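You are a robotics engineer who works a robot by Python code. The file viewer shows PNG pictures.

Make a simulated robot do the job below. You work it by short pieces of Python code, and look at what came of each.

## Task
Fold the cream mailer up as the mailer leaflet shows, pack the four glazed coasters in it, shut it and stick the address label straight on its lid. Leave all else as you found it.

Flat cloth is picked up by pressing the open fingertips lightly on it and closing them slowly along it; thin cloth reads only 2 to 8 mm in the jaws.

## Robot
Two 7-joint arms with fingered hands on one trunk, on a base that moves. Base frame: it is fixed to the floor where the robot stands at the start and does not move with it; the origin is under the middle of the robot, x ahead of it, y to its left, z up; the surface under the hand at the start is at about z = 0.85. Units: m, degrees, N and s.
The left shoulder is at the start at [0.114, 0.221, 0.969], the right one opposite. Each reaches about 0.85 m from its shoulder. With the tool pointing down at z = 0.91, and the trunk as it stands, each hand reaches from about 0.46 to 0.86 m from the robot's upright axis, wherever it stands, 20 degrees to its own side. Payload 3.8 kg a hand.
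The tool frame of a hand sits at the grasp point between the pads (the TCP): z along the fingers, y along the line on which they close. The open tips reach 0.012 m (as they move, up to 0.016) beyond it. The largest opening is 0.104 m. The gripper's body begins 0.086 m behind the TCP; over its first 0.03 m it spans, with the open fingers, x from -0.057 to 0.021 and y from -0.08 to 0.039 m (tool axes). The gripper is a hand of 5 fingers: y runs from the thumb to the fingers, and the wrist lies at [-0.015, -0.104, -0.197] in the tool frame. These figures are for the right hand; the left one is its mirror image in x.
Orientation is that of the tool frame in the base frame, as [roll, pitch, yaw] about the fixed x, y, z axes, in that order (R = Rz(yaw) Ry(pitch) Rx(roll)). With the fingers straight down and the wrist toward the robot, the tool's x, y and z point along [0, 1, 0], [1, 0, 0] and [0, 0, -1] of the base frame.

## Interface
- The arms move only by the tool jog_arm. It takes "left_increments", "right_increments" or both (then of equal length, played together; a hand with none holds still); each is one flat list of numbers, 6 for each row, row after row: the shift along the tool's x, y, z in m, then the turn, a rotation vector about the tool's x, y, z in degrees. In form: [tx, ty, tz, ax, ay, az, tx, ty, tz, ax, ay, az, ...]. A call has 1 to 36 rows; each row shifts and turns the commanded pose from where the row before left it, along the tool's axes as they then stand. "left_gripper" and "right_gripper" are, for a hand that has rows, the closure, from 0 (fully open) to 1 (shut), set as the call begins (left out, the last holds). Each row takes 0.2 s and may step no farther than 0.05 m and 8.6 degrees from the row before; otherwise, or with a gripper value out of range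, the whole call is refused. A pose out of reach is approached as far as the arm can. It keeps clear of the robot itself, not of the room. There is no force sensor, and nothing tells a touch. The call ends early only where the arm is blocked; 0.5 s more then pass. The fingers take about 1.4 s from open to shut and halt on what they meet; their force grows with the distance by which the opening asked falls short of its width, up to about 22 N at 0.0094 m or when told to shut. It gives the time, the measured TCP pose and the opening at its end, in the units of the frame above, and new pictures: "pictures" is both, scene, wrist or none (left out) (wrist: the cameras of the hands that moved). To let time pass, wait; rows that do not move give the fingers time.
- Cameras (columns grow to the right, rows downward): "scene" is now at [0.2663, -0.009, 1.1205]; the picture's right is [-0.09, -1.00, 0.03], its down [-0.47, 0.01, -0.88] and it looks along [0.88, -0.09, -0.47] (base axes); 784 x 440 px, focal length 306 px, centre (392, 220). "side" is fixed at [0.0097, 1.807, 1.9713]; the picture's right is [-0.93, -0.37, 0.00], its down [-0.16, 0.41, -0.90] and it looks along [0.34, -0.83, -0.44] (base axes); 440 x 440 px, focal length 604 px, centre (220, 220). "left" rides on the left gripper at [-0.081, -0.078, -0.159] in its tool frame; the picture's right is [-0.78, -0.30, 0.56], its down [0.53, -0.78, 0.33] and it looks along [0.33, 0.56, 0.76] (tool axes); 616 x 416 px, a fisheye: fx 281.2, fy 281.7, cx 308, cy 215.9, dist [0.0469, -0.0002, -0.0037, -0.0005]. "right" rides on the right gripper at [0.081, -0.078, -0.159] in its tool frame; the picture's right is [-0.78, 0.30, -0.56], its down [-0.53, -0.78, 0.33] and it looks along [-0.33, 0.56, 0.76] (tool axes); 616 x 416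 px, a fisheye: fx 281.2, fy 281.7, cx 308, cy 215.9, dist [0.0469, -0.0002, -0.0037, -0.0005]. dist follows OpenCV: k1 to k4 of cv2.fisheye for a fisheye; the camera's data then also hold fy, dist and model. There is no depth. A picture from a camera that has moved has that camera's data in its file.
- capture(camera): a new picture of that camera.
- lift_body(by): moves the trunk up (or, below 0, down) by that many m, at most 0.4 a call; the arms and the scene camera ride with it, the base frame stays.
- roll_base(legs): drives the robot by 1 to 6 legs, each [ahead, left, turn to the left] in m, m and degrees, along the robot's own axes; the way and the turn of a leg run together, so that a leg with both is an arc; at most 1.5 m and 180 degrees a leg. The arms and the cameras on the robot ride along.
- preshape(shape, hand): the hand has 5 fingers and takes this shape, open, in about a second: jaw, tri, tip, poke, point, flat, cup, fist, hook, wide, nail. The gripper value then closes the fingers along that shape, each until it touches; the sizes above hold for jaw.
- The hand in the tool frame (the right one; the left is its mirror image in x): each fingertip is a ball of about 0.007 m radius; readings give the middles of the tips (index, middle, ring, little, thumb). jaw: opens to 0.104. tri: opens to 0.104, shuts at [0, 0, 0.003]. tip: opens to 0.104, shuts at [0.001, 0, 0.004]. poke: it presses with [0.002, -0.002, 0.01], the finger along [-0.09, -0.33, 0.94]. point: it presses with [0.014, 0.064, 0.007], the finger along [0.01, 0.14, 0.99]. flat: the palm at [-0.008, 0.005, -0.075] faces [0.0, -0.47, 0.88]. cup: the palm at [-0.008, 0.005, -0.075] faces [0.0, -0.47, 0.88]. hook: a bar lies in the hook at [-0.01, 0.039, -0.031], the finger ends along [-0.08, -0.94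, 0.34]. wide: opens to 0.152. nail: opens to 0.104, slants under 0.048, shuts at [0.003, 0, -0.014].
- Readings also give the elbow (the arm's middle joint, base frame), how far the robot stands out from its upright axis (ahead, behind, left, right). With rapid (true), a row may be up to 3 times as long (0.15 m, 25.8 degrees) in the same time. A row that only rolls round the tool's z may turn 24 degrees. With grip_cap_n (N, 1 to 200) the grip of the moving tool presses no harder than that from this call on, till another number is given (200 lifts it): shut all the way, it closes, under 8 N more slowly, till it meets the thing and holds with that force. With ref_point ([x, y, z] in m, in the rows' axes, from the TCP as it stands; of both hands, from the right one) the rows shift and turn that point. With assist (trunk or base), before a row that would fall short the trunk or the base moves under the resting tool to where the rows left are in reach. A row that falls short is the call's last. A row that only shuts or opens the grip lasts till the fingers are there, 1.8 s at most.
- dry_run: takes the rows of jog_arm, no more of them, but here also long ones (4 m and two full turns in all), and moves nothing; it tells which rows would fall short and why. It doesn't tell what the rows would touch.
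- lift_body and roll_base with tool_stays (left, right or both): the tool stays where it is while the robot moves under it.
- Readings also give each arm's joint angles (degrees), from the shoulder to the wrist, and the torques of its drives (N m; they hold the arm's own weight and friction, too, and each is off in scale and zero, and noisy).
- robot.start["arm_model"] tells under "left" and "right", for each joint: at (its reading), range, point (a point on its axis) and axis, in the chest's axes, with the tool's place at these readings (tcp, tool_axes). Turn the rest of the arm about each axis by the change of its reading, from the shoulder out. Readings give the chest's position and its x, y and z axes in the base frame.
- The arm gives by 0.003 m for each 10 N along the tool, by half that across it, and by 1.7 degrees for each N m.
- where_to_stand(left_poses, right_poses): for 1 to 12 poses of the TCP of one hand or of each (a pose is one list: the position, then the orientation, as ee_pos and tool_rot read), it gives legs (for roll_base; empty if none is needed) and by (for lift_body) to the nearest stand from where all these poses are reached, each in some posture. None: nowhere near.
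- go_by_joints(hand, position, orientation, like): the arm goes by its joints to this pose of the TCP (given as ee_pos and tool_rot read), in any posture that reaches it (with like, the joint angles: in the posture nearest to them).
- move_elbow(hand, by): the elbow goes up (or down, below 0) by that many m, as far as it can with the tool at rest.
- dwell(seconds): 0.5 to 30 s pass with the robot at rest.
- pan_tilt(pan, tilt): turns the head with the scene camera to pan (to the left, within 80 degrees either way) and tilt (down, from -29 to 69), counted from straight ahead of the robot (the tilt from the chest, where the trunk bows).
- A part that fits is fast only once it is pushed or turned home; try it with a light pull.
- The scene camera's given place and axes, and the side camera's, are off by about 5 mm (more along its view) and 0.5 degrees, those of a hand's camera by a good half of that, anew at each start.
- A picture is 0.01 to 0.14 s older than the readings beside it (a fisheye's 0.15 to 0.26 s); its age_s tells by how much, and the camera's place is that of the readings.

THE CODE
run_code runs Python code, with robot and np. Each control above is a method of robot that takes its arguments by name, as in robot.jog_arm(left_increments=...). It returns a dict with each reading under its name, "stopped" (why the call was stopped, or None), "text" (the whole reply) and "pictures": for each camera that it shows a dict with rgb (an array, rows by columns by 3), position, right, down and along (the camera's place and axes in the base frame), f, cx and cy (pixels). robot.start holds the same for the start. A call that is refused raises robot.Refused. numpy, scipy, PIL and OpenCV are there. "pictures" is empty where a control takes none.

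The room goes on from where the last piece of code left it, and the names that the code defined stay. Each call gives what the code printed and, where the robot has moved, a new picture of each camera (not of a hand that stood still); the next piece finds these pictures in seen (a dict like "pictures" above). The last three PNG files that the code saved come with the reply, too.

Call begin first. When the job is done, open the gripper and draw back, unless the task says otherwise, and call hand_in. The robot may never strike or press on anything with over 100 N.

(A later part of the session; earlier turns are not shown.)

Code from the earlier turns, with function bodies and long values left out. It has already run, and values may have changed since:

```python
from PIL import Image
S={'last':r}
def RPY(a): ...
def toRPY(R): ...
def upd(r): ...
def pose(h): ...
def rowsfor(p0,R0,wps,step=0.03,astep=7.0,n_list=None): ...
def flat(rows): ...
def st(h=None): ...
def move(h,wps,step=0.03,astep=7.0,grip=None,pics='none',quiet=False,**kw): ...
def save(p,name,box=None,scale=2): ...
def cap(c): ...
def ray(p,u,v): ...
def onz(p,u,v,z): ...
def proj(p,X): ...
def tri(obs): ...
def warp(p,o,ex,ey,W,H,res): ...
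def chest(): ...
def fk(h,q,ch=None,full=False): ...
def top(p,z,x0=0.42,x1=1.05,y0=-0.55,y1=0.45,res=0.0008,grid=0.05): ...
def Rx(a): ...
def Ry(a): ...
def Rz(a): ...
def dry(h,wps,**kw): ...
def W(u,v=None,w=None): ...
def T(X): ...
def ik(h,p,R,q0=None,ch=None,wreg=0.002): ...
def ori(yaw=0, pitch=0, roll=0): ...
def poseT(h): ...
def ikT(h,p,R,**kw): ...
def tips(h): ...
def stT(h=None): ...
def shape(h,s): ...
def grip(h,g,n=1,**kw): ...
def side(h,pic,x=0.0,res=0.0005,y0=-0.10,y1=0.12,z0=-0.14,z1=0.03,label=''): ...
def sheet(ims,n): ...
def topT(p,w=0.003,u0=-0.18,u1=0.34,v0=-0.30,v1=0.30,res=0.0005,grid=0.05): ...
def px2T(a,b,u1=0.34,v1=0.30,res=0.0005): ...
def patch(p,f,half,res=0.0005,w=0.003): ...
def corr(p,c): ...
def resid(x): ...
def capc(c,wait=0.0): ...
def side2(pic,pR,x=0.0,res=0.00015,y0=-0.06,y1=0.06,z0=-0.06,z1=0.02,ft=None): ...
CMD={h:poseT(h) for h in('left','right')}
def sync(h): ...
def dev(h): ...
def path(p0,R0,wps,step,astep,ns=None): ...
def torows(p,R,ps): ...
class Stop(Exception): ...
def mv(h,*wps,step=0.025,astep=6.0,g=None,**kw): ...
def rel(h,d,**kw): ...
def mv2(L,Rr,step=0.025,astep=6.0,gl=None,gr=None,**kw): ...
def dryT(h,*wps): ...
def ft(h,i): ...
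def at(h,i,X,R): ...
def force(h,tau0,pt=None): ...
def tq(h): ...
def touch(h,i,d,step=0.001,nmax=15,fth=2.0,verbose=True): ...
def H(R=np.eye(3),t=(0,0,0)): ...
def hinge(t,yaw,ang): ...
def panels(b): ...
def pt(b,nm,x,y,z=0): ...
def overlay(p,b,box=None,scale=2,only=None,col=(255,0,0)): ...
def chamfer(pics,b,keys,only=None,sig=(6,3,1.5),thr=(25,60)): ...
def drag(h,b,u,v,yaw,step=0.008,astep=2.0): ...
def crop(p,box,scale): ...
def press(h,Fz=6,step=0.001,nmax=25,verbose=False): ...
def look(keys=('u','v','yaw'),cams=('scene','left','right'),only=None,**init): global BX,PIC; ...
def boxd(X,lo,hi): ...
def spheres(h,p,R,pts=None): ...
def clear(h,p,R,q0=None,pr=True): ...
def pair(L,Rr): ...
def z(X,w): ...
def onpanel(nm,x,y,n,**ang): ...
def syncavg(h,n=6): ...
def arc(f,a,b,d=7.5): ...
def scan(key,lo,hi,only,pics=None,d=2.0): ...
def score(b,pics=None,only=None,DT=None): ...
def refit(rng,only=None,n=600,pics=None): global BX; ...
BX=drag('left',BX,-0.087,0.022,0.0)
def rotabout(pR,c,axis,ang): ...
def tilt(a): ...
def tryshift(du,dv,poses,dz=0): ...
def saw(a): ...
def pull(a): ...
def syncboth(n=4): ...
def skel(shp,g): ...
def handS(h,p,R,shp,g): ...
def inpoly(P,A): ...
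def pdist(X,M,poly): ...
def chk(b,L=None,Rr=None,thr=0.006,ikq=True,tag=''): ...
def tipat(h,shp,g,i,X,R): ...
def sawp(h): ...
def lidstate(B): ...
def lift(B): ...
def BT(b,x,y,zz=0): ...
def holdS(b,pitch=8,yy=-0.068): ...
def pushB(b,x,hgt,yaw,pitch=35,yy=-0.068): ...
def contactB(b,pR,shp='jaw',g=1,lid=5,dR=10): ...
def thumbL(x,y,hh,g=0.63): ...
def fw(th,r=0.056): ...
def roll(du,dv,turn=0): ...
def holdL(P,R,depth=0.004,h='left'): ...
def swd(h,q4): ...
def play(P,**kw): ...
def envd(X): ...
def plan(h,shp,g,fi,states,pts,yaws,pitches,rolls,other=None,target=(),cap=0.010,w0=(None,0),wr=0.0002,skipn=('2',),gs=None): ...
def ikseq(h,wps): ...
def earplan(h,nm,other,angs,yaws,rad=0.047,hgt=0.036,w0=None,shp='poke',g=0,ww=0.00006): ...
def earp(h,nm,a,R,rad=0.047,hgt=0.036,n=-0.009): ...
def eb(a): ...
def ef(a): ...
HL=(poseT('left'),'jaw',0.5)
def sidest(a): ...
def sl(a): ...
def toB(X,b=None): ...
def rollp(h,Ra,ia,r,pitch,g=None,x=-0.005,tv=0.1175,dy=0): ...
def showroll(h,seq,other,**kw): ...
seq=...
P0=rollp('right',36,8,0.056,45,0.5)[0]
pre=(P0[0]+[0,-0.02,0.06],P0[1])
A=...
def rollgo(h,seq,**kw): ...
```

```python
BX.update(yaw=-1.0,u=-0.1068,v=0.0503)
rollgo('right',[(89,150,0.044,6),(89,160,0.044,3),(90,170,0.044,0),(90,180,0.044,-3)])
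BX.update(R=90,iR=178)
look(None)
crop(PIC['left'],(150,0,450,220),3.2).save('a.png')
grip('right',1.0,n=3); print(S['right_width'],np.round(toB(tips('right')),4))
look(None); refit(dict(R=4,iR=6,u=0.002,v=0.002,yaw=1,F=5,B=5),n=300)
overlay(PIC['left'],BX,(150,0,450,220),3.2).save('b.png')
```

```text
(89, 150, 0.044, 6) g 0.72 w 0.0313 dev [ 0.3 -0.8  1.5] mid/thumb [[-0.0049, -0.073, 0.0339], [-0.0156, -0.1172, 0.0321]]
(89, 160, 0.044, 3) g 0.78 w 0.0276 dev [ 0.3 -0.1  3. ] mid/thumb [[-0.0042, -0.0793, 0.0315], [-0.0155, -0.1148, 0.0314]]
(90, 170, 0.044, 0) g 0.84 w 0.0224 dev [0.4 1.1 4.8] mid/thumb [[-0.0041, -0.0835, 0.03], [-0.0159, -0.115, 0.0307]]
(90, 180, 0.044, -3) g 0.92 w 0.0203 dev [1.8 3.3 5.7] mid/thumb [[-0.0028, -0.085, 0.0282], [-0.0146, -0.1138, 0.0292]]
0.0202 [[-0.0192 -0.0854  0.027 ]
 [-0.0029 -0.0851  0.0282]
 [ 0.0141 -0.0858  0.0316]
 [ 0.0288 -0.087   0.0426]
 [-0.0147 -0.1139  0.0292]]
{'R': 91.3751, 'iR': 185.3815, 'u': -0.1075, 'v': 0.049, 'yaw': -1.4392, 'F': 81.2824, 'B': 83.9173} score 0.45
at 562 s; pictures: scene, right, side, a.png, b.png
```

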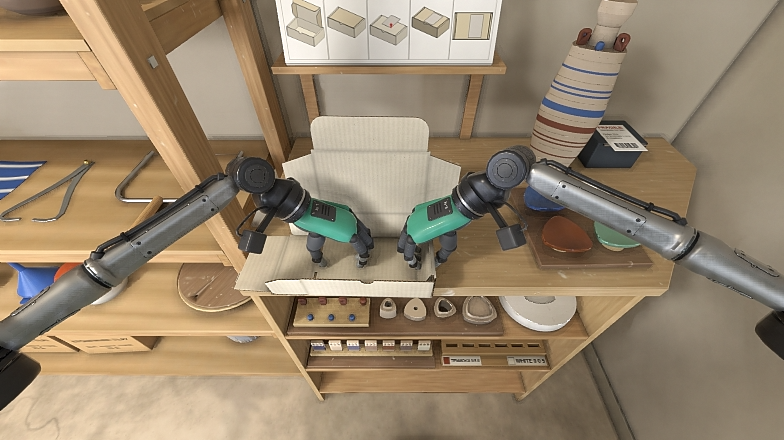

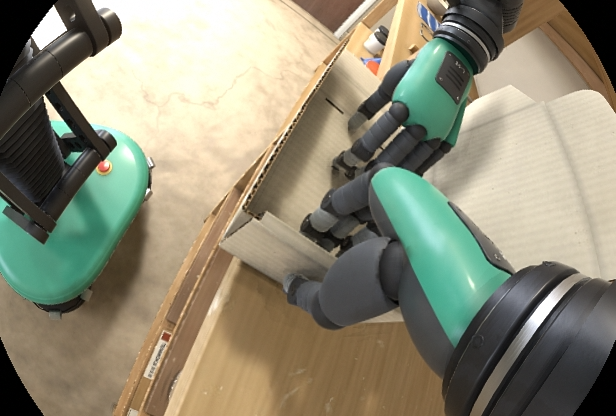

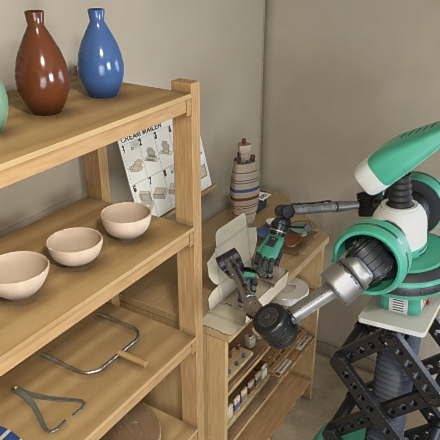

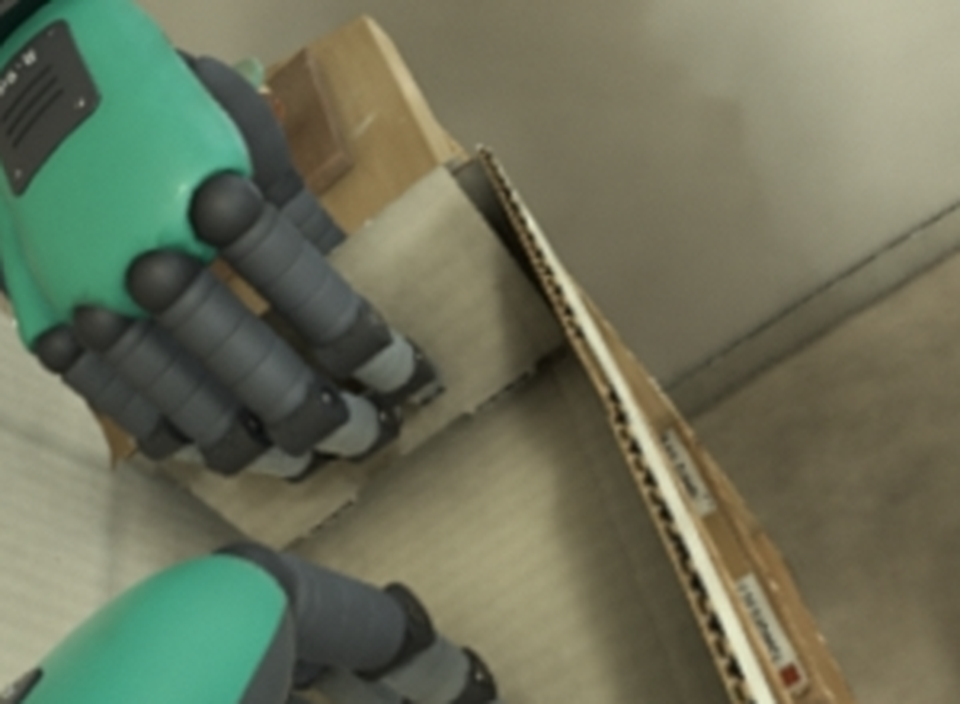

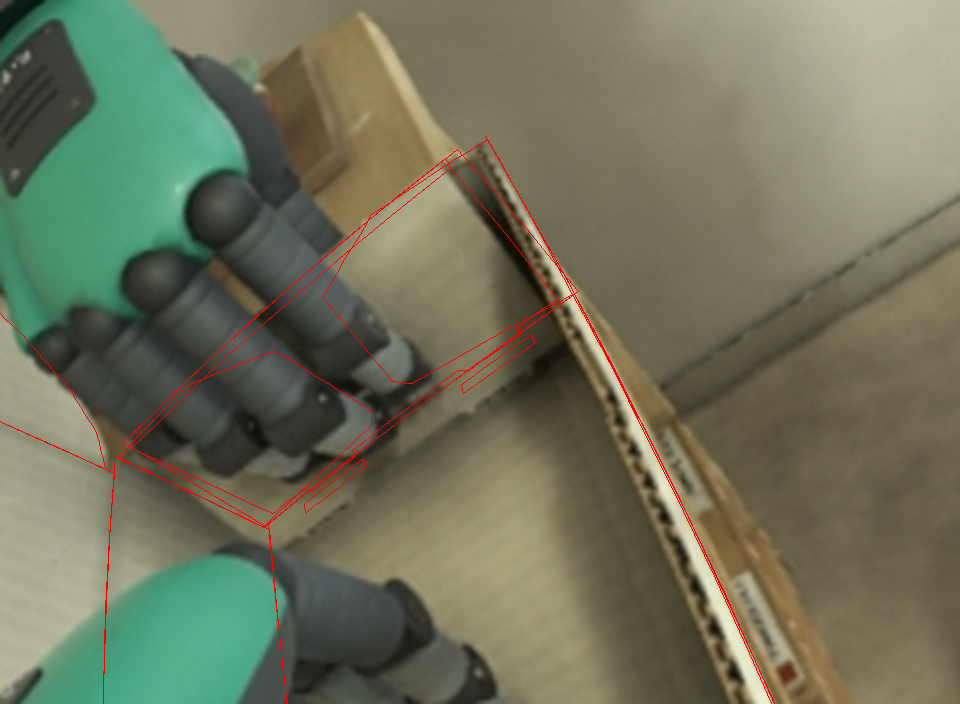

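```python
BX.update(yaw=-1.2,u=-0.107,v=0.0500,iR=166,R=91)
for k in range(6):
    rel('right',[0,0.0004,0.002],quiet=True); print(k,np.round(CMD['right'][0],4),dev('right')[0],S['right_width'],np.round(toB(tips('right'))[[1,4]],4).tolist())
look(None)
overlay(PIC['left'],BX,(150,0,450,220),3.2,only=['base','slot1','slot3','iR']).save('b.png')
```

```text
0 [-0.1246 -0.0538  0.0274] [1.6 2.7 3.9] 0.02 [[-0.0025, -0.0849, 0.0284], [-0.0141, -0.1138, 0.0294]]
1 [-0.1246 -0.0534  0.0294] [1.7 2.3 2.2] 0.0195 [[-0.0025, -0.0848, 0.0286], [-0.014, -0.1138, 0.0297]]
2 [-0.1246 -0.053   0.0314] [2.1 1.  0.8] 0.0194 [[-0.002, -0.0857, 0.0292], [-0.0137, -0.1146, 0.0303]]
3 [-0.1246 -0.0526  0.0334] [ 2.2  1.1 -1. ] 0.0193 [[-0.0028, -0.086, 0.0284], [-0.0133, -0.1159, 0.0311]]
4 [-0.1246 -0.0522  0.0354] [ 1.1  1.4 -1.4] 0.0193 [[-0.0035, -0.0838, 0.0305], [-0.0145, -0.1152, 0.0327]]
5 [-0.1246 -0.0518  0.0374] [ 2.  1. -3.] 0.0193 [[-0.0026, -0.0838, 0.0309], [-0.0136, -0.1151, 0.0331]]
at 567 s; pictures: scene, right, side, b.png
```

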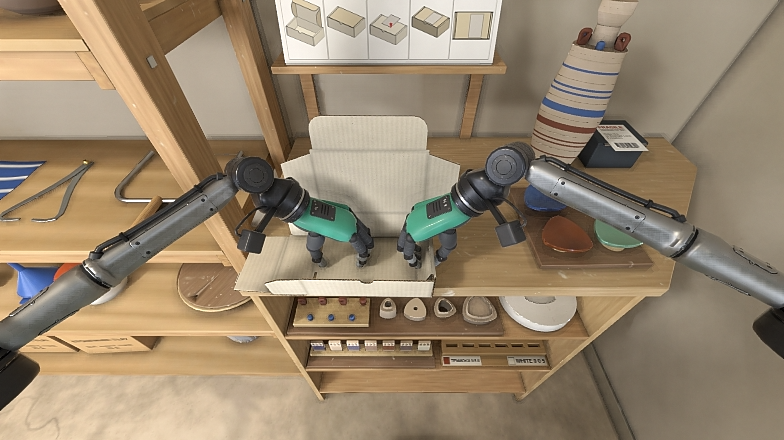

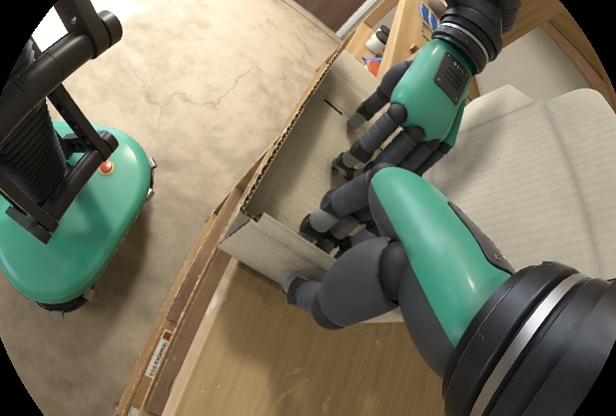

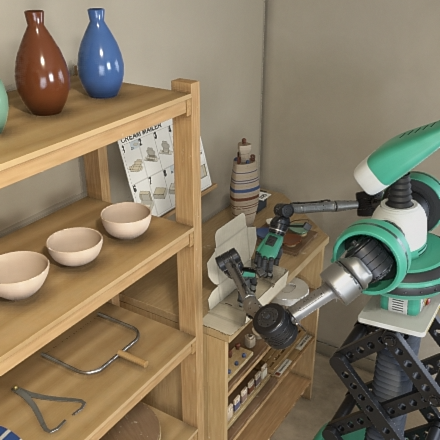

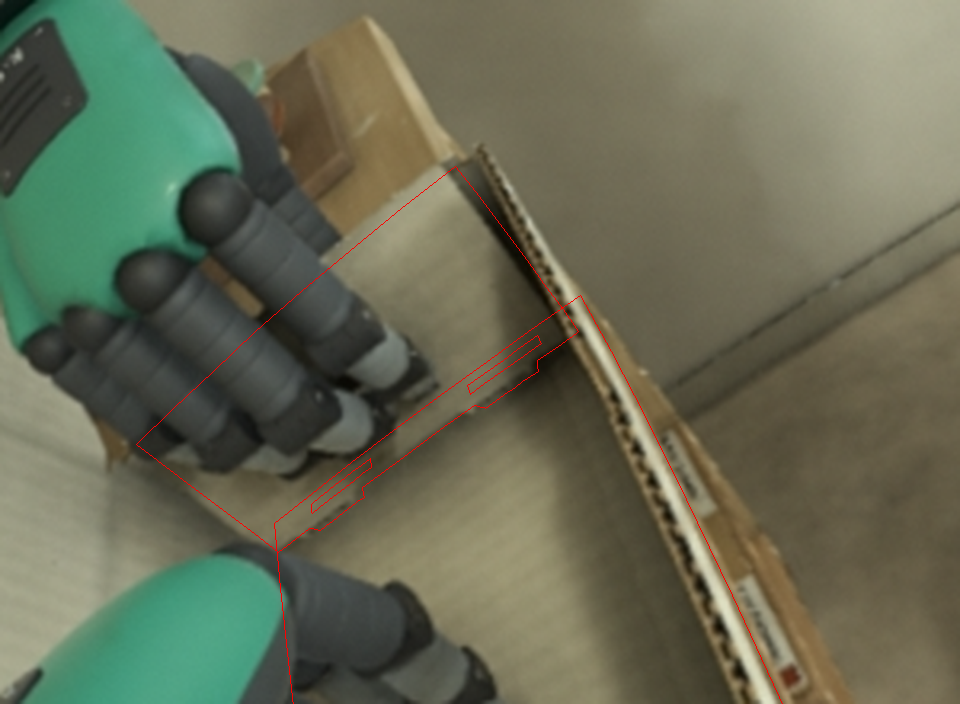

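```python
rel('right',[0.0015,0.0,-0.0055]); print(S['right_width'])
look(None)
from PIL import ImageOps
ims=[capc('left') for k in range(4)]
avg=np.mean([i['rgb'].astype(float) for i in ims],0).astype(np.uint8)
pp=dict(ims[0],rgb=avg)
ImageOps.autocontrast(crop(pp,(215,90,345,185),8)).save('a.png')
overlay(pp,BX,(215,90,345,185),8,only=['base','slot1','slot3','iR']).save('b.png')
crop(PIC['right'],(200,170,420,340),4.5).save('c.png')
print(S['right_fingertips']); print([k for k in S if k.startswith('right')])
```

```text
r [-0.1218 -0.0502  0.0325] dev [1.3 1.6 0.6] [0.  0.1 0.1] w 0.019 q [ 59  42 -65 100  86 -67 -41]
0.019
[[0.0049, 0.0163, 0.0033], [-0.0107, 0.0159, 0.0031], [-0.0271, 0.0152, -0.0001], [-0.0432, 0.0141, -0.012], [0.0001, -0.0133, 0.002]]
['right_ee_pos', 'right_tool_rot', 'right_width', 'right_shape', 'right_fingertips', 'right_joint angles', 'right_joint torques', 'right_elbow', "right joints allow a turn about the tool's z of", 'right hand out of reach, approached as far as the arm can']
at 568 s; pictures: scene, side, a.png, b.png, c.png
```

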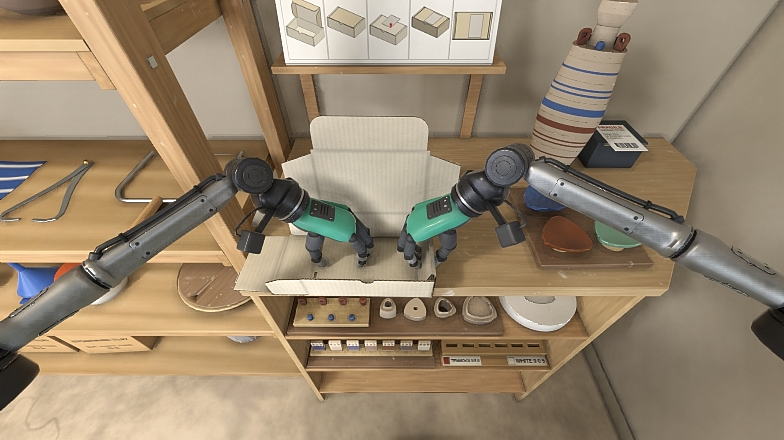

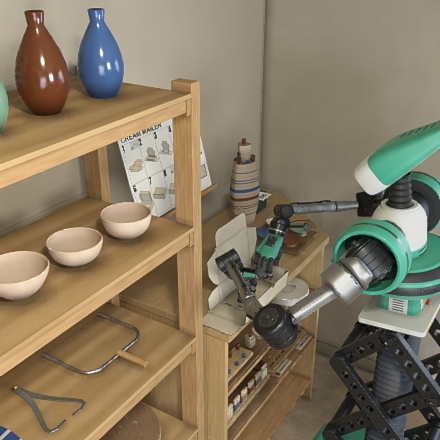

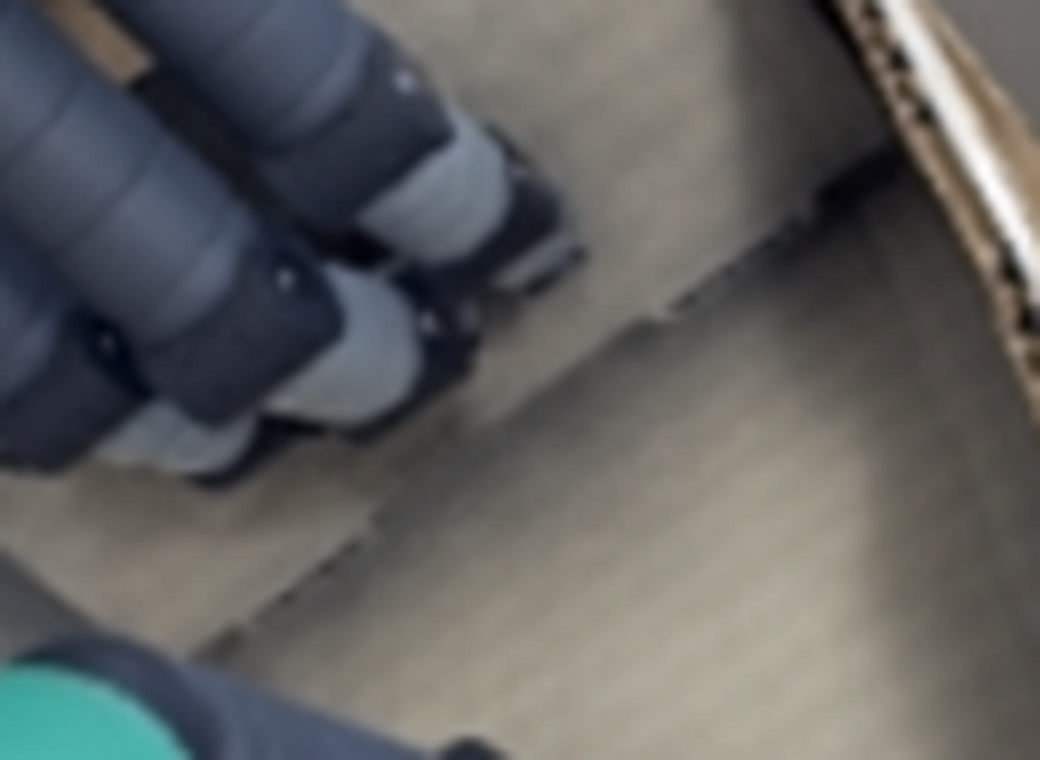

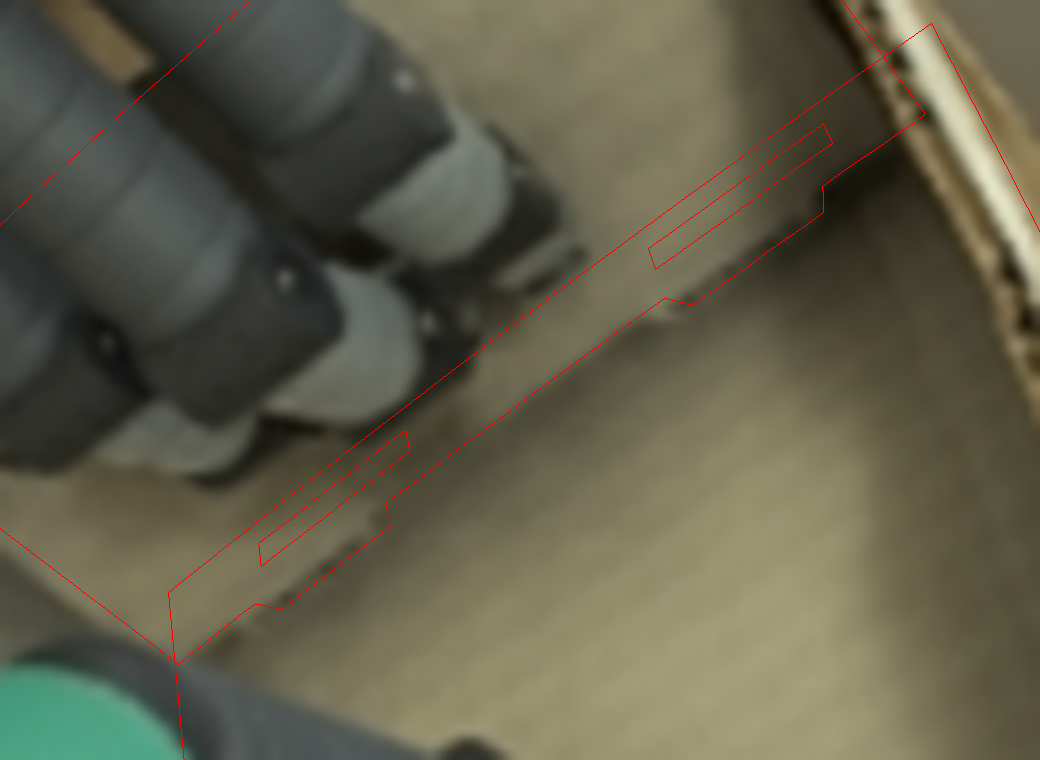

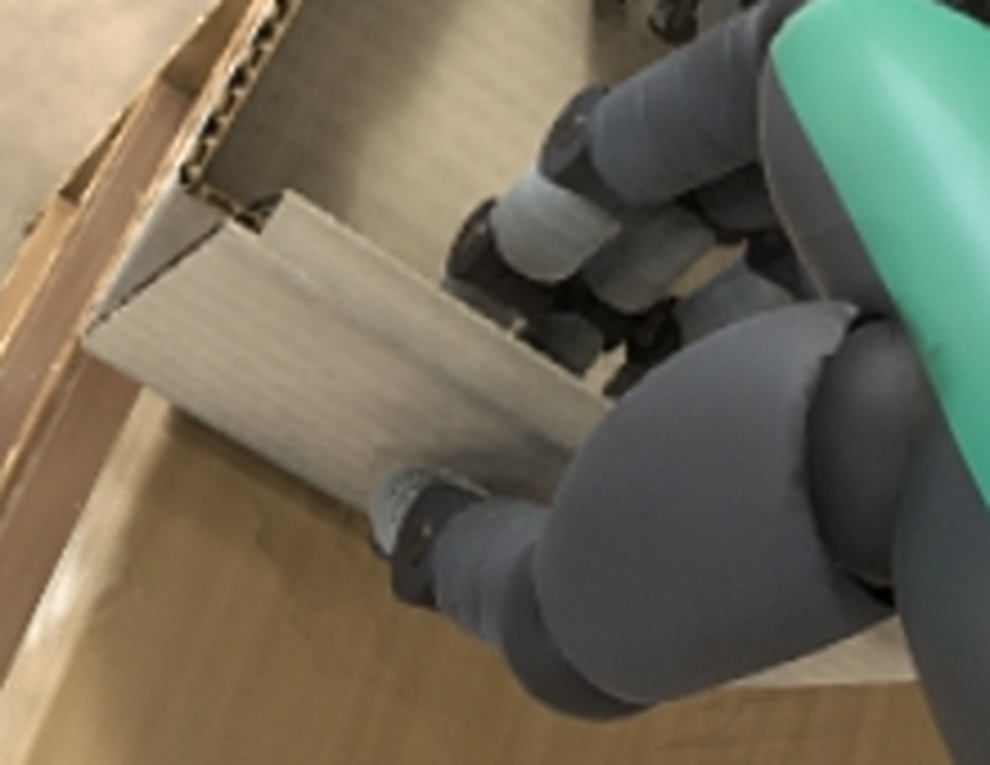

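```python
a=crop(PIC['left'],(270,30,320,80),16); b=crop(PIC['right'],(230,195,280,245),16); c=crop(PIC['scene'],(410,255,460,305),16)
sheet([a,b],2).save('a.png')
sheet([overlay(PIC['left'],BX,(270,30,320,80),16),overlay(PIC['right'],BX,(230,195,280,245),16)],2).save('b.png')
c.save('c.png')
```

```text
at 568 s; pictures: a.png, b.png, c.png
```

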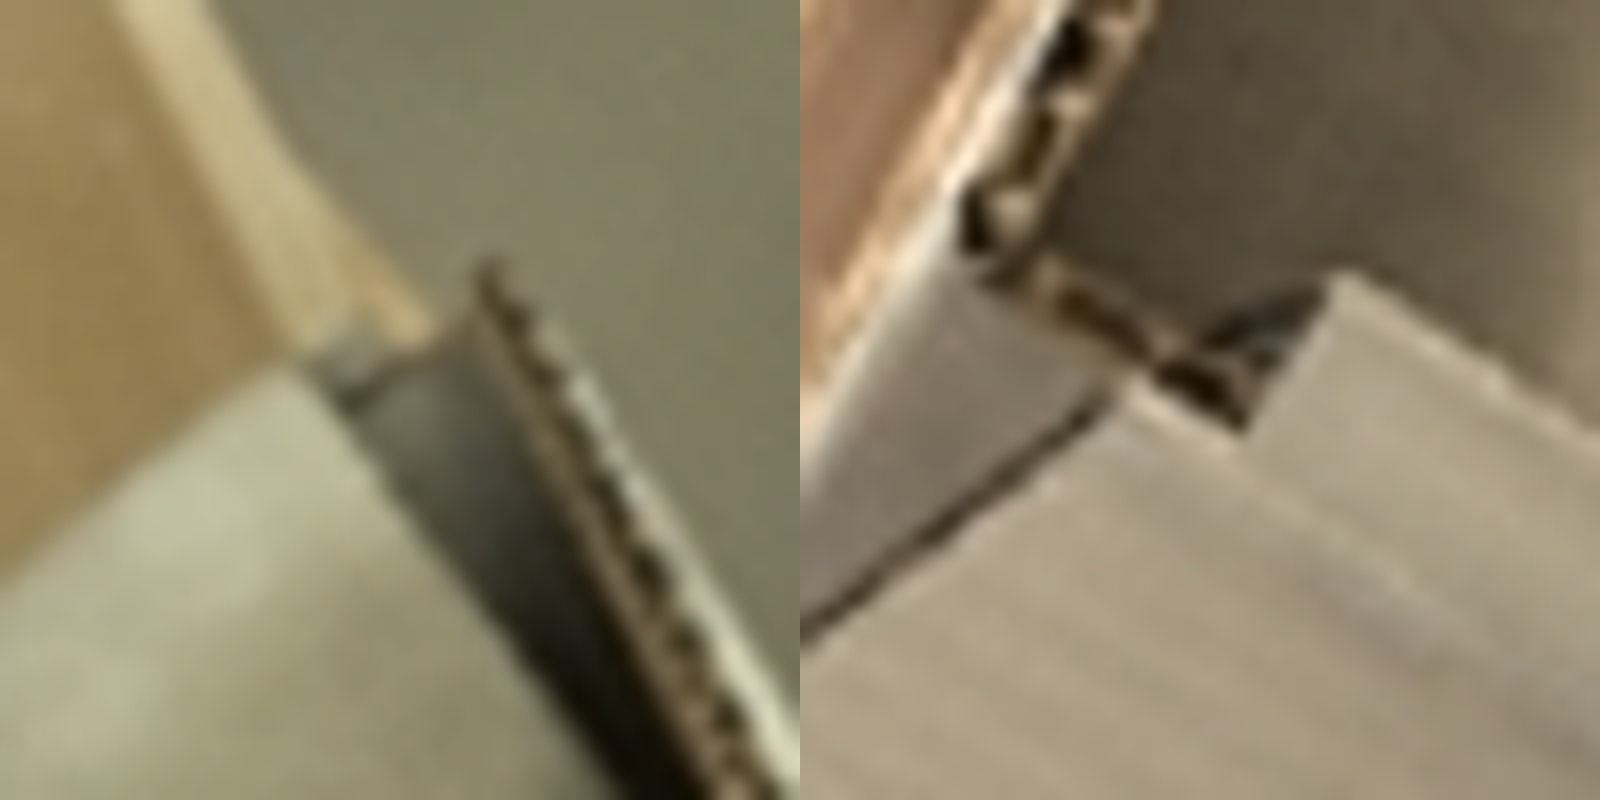

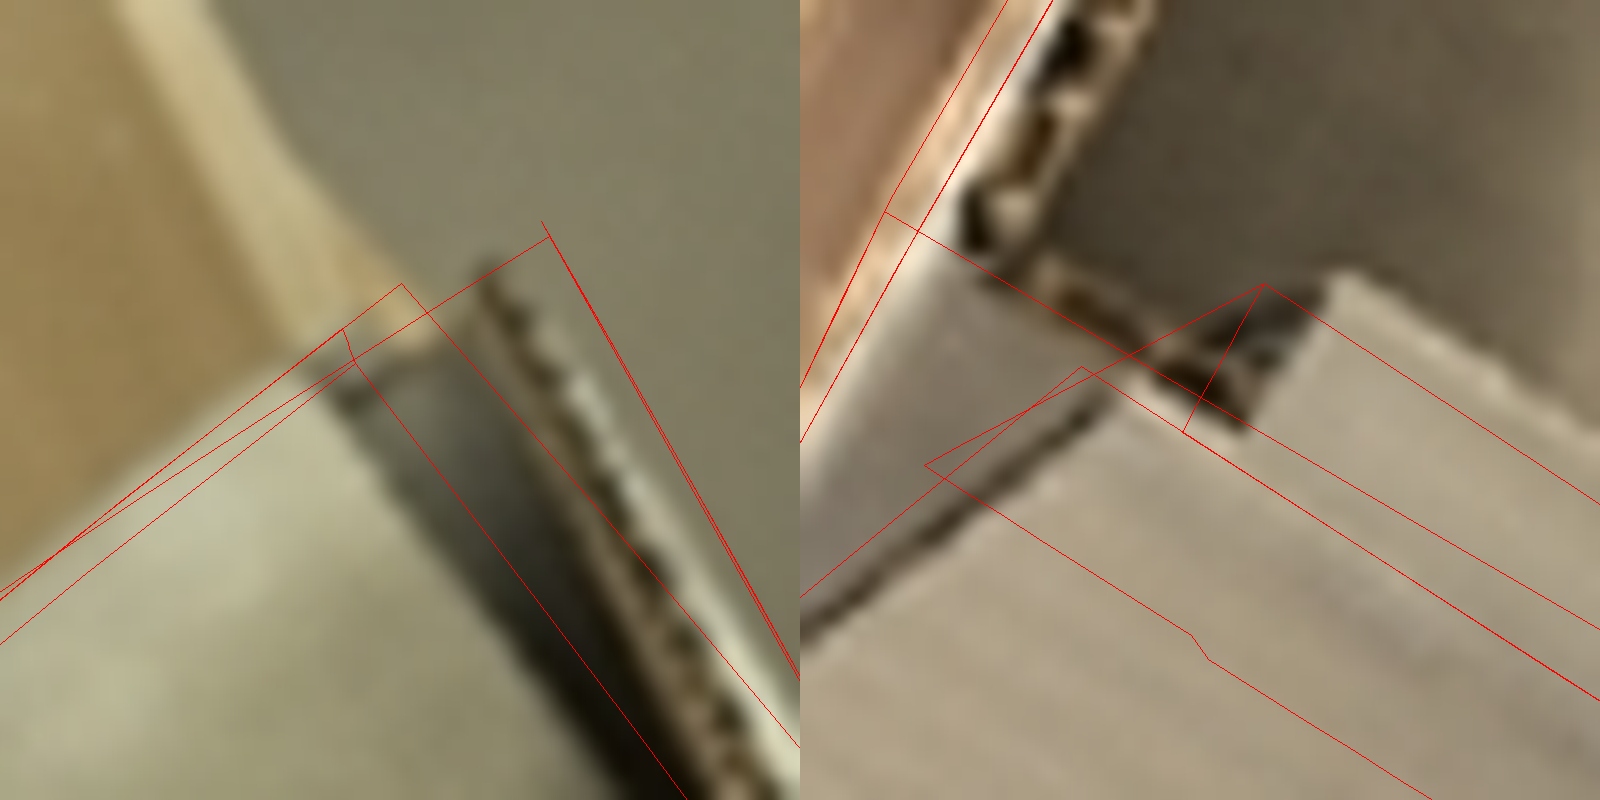

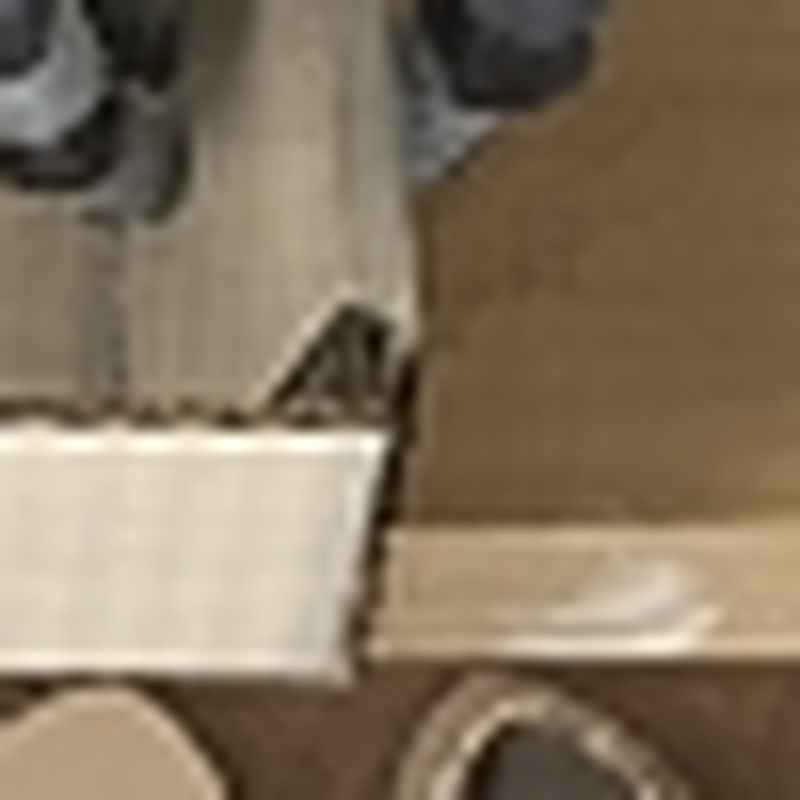

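```python
CMD['right']=(CMD['right'][0]+[0.001,0.0,0.0],CMD['right'][1])
def pinchp(h,g,hgt,pitch=0,tv=0.1165,x=-0.016):
    s=1 if h=='right' else -1
    return tipat(h,'jaw',g,4,BT(BX,x,-s*tv,hgt),ori(BX['yaw']+s*90,pitch))
def pinchgo(h,seq,**kw):
    for a in seq:
        mv(h,pinchp(h,*a,**kw),step=0.004,astep=3,g=a[0],quiet=True)
        print(a,'w',S[h+'_width'],'dev',dev(h)[0],'mid/thumb',np.round(toB(tips(h))[[1,4]],4).tolist())
chk(dict(BX,iR=158),HL,(pinchp('right',0.73,0.017),'jaw',0.73)); chk(dict(BX,iR=180),HL,(pinchp('right',0.92,0.016),'jaw',0.92))
pinchgo('right',[(0.74,0.029,0),(0.70,0.022,2),(0.72,0.016,2),(0.78,0.016,1),(0.84,0.016,0),(0.90,0.0165,0),(1.0,0.017,0)],tv=0.1165)
look(None)
overlay(PIC['left'],BX,(150,0,450,220),3.2,only=['base','slot1','slot3']).save('b.png')
```

```text
L q[ 46  41 -50  97  83 -71 -48] base:thumb2 3, table:thumb2 4 | R q[ 57  42 -64 100  87 -64 -43] eFR:thumb2 3, R:thumb2 -0, iR:middle2 1 | hh middle0-middle0 41
 L q[ 46  41 -50  97  83 -71 -48] base:thumb2 3, table:thumb2 4 | R q[ 56  44 -64 100  88 -64 -45] base:index2 6, eFR:thumb2 3, eBR:ring2 4, R:thumb2 -0, iR:middle2 1 | hh middle0-middle0 60
(0.74, 0.029, 0) w 0.0272 dev [ 1.9 -2.2  1.1] mid/thumb [[-0.0027, -0.0771, 0.0299], [-0.015, -0.1178, 0.0319]]
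(0.7, 0.022, 2) w 0.0333 dev [ 0.6 -0.6 -0.7] mid/thumb [[-0.0038, -0.0707, 0.0226], [-0.0152, -0.1153, 0.0215]]
(0.72, 0.016, 2) w 0.0287 dev [ 1.7 -2.5 -0.4] mid/thumb [[-0.0029, -0.0749, 0.0166], [-0.015, -0.1179, 0.0152]]
(0.78, 0.016, 1) w 0.0256 dev [-0.3 -2.7 -2.4] mid/thumb [[-0.0048, -0.0824, 0.0147], [-0.0166, -0.1137, 0.0156]]
(0.84, 0.016, 0) w 0.0188 dev [ 0.7 -3.3 -2.1] mid/thumb [[-0.0036, -0.0903, 0.0137], [-0.0153, -0.1148, 0.0149]]
(0.9, 0.0165, 0) w 0.0147 dev [ 0.9 -3.5 -2.8] mid/thumb [[-0.0038, -0.0944, 0.0143], [-0.0158, -0.1164, 0.0163]]
(1.0, 0.017, 0) w 0.0101 dev [ 0.4  0.9 -2.4] mid/thumb [[-0.005, -0.0957, 0.0148], [-0.0157, -0.115, 0.0164]]
at 574 s; pictures: scene, right, side, b.png
```

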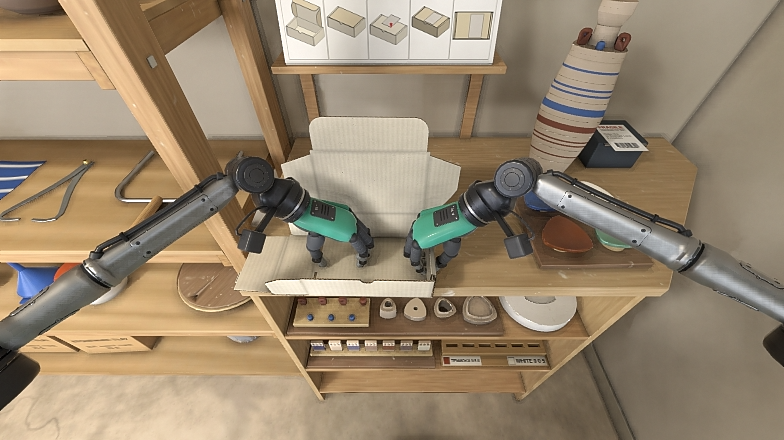

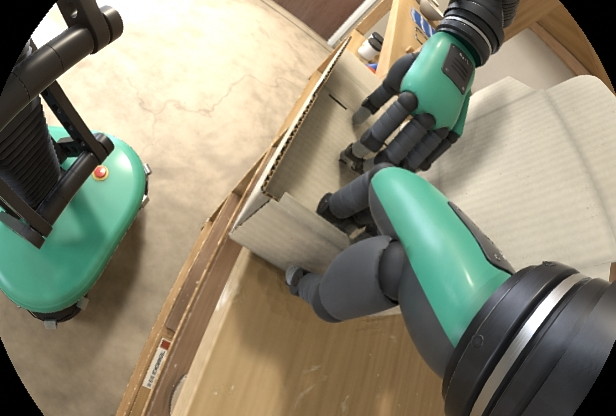

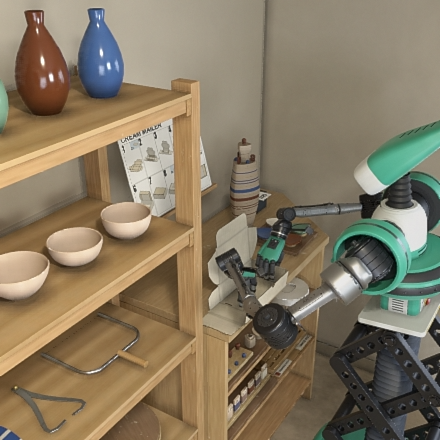

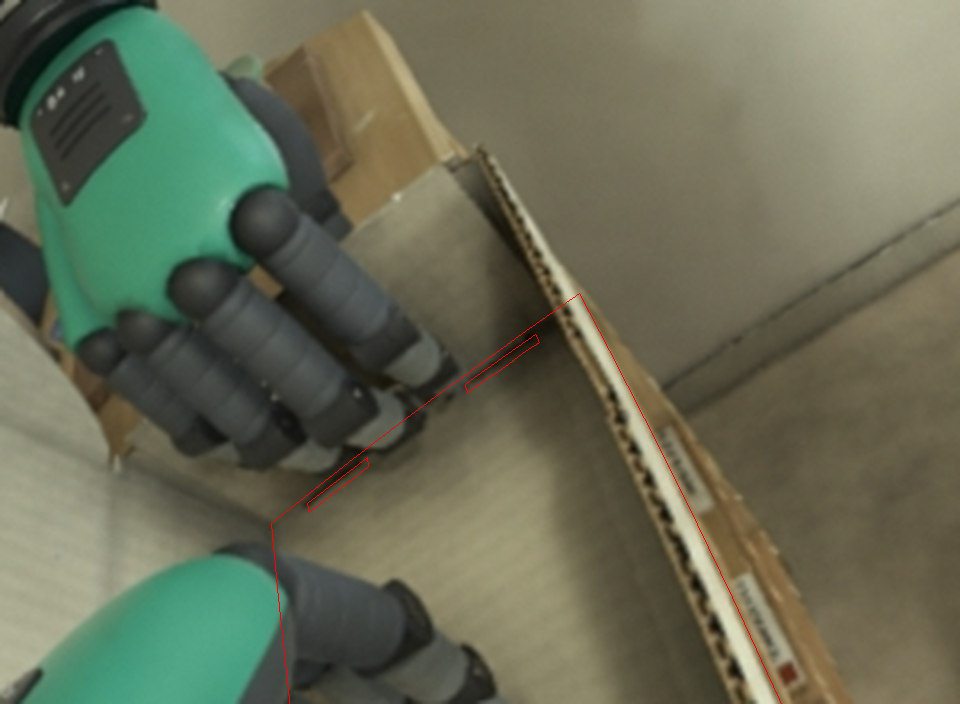

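```python
rel('right',[0,0,-0.002],quiet=True); rel('right',[0,0,-0.002],quiet=True); rel('right',[0,0,-0.001]); 
rel('right',[0,0,0.002]); 
grip('right',0.85,n=2); print(S['right_width']); grip('right',0.7,n=2); print(S['right_width'])
rel('right',[0,0,0.02])
BX.update(R=90,iR=180)
look(None); refit(dict(R=4,u=0.002,v=0.002,yaw=1,F=5,B=5),n=300)
sheet([crop(PIC['left'],(150,0,450,220),2.6),overlay(PIC['left'],BX,(150,0,450,220),2.6)],1).save('b.png')
```

```text
r [-0.124  -0.0576  0.0163] dev [1.3 0.6 1.3] [-0.  -0.2 -0.1] w 0.0097 q [ 56  44 -63 100  88 -64 -45]
r [-0.1241 -0.0576  0.0164] dev [ 1.2  0.6 -0.6] [-0.  -0.2 -0.1] w 0.0097 q [ 56  44 -63 100  88 -64 -45]
0.0152
0.0318
r [-0.1243 -0.0573  0.0377] dev [1.  0.8 0.7] [-0.2 -0.1 -0.3] w 0.0318 q [ 57  44 -62 102  88 -66 -43]
{'R': 90.8394, 'u': -0.1075, 'v': 0.0493, 'yaw': -0.8547, 'F': 83.0714, 'B': 84.2303} score 0.43
at 580 s; pictures: scene, right, side, b.png
```

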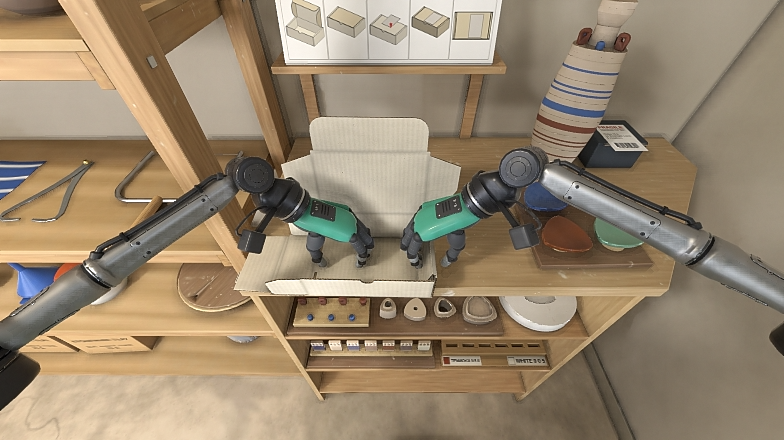

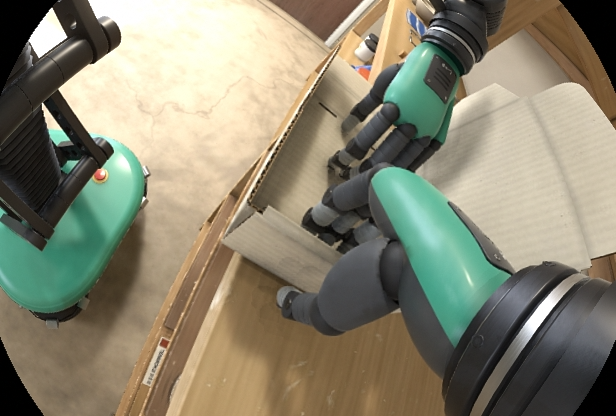

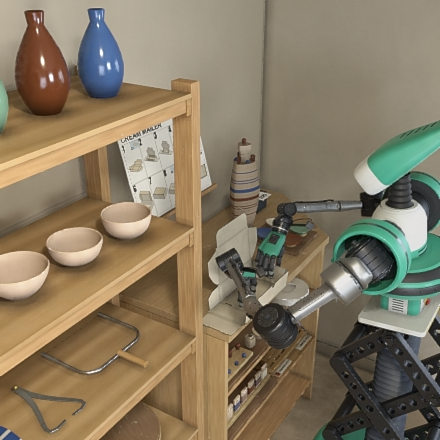

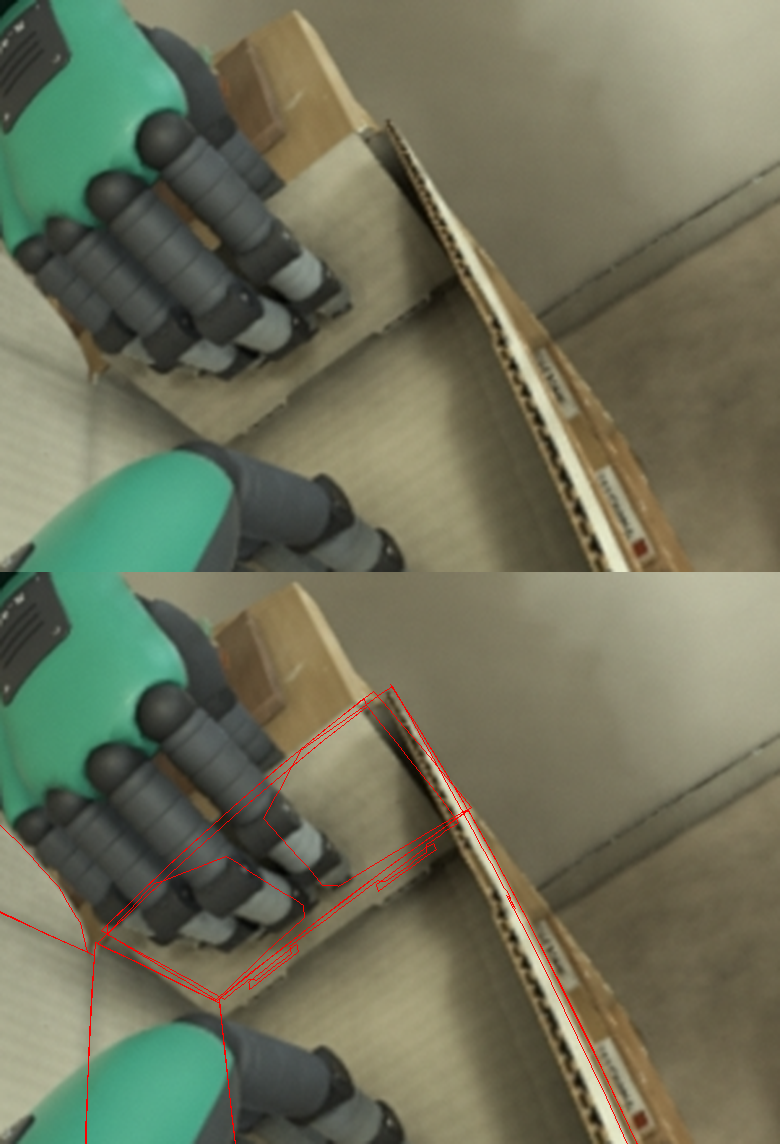

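```python
def avgcap(c,n=4):
    ims=[capc(c) for k in range(n)]; return dict(ims[0],rgb=np.mean([i['rgb'].astype(float) for i in ims],0).astype(np.uint8))
def gam(im,g=0.6):
    a=np.asarray(im).astype(float); lo,hi=np.percentile(a,0.5),np.percentile(a,99.5); return Image.fromarray((np.clip((a-lo)/(hi-lo),0,1)**g*255).astype(np.uint8))
BX.update(R=90,iR=166,v=0.0498,u=-0.1072,yaw=-1.1)
I0=avgcap('left'); J0=avgcap('right')
pinchgo('right',[(0.70,0.028,2),(0.72,0.0215,2),(0.78,0.021,2),(0.84,0.020,2),(0.90,0.0195,2),(1.0,0.0195,2)],tv=0.1160)
upd(robot.dwell(seconds=0.5))
I1=avgcap('left'); J1=avgcap('right')
bx=(270,85,340,145)
sheet([gam(crop(I0,bx,11)),gam(crop(I1,bx,11))],2).save('a.png')
sheet([overlay(J0,BX,(225,180,305,250),9.6,only=['R','sR']),overlay(J1,BX,(225,170,305,240),9.6,only=['R','sR'])],2).save('b.png')
```

```text
(0.7, 0.028, 2) w 0.0313 dev [-0.4 -0.4  0. ] mid/thumb [[-0.0055, -0.0702, 0.0282], [-0.0164, -0.1175, 0.0275]]
(0.72, 0.0215, 2) w 0.0287 dev [ 0.8 -1.8  1.7] mid/thumb [[-0.0042, -0.0742, 0.0246], [-0.0151, -0.1155, 0.024]]
(0.78, 0.021, 2) w 0.025 dev [ 1.2 -3.3 -0.7] mid/thumb [[-0.0033, -0.0814, 0.0212], [-0.0157, -0.1146, 0.0208]]
(0.84, 0.02, 2) w 0.0197 dev [ 1.  -4.2 -0.8] mid/thumb [[-0.0044, -0.0903, 0.0212], [-0.0152, -0.1157, 0.0223]]
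(0.9, 0.0195, 2) w 0.0145 dev [ 0.  -3.2 -0.5] mid/thumb [[-0.0045, -0.0954, 0.0211], [-0.0156, -0.1154, 0.0216]]
(1.0, 0.0195, 2) w 0.0101 dev [0.4 1.8 0.4] mid/thumb [[-0.0048, -0.0952, 0.0212], [-0.0155, -0.1143, 0.0213]]
at 586 s; pictures: scene, right, side, a.png, b.png
```

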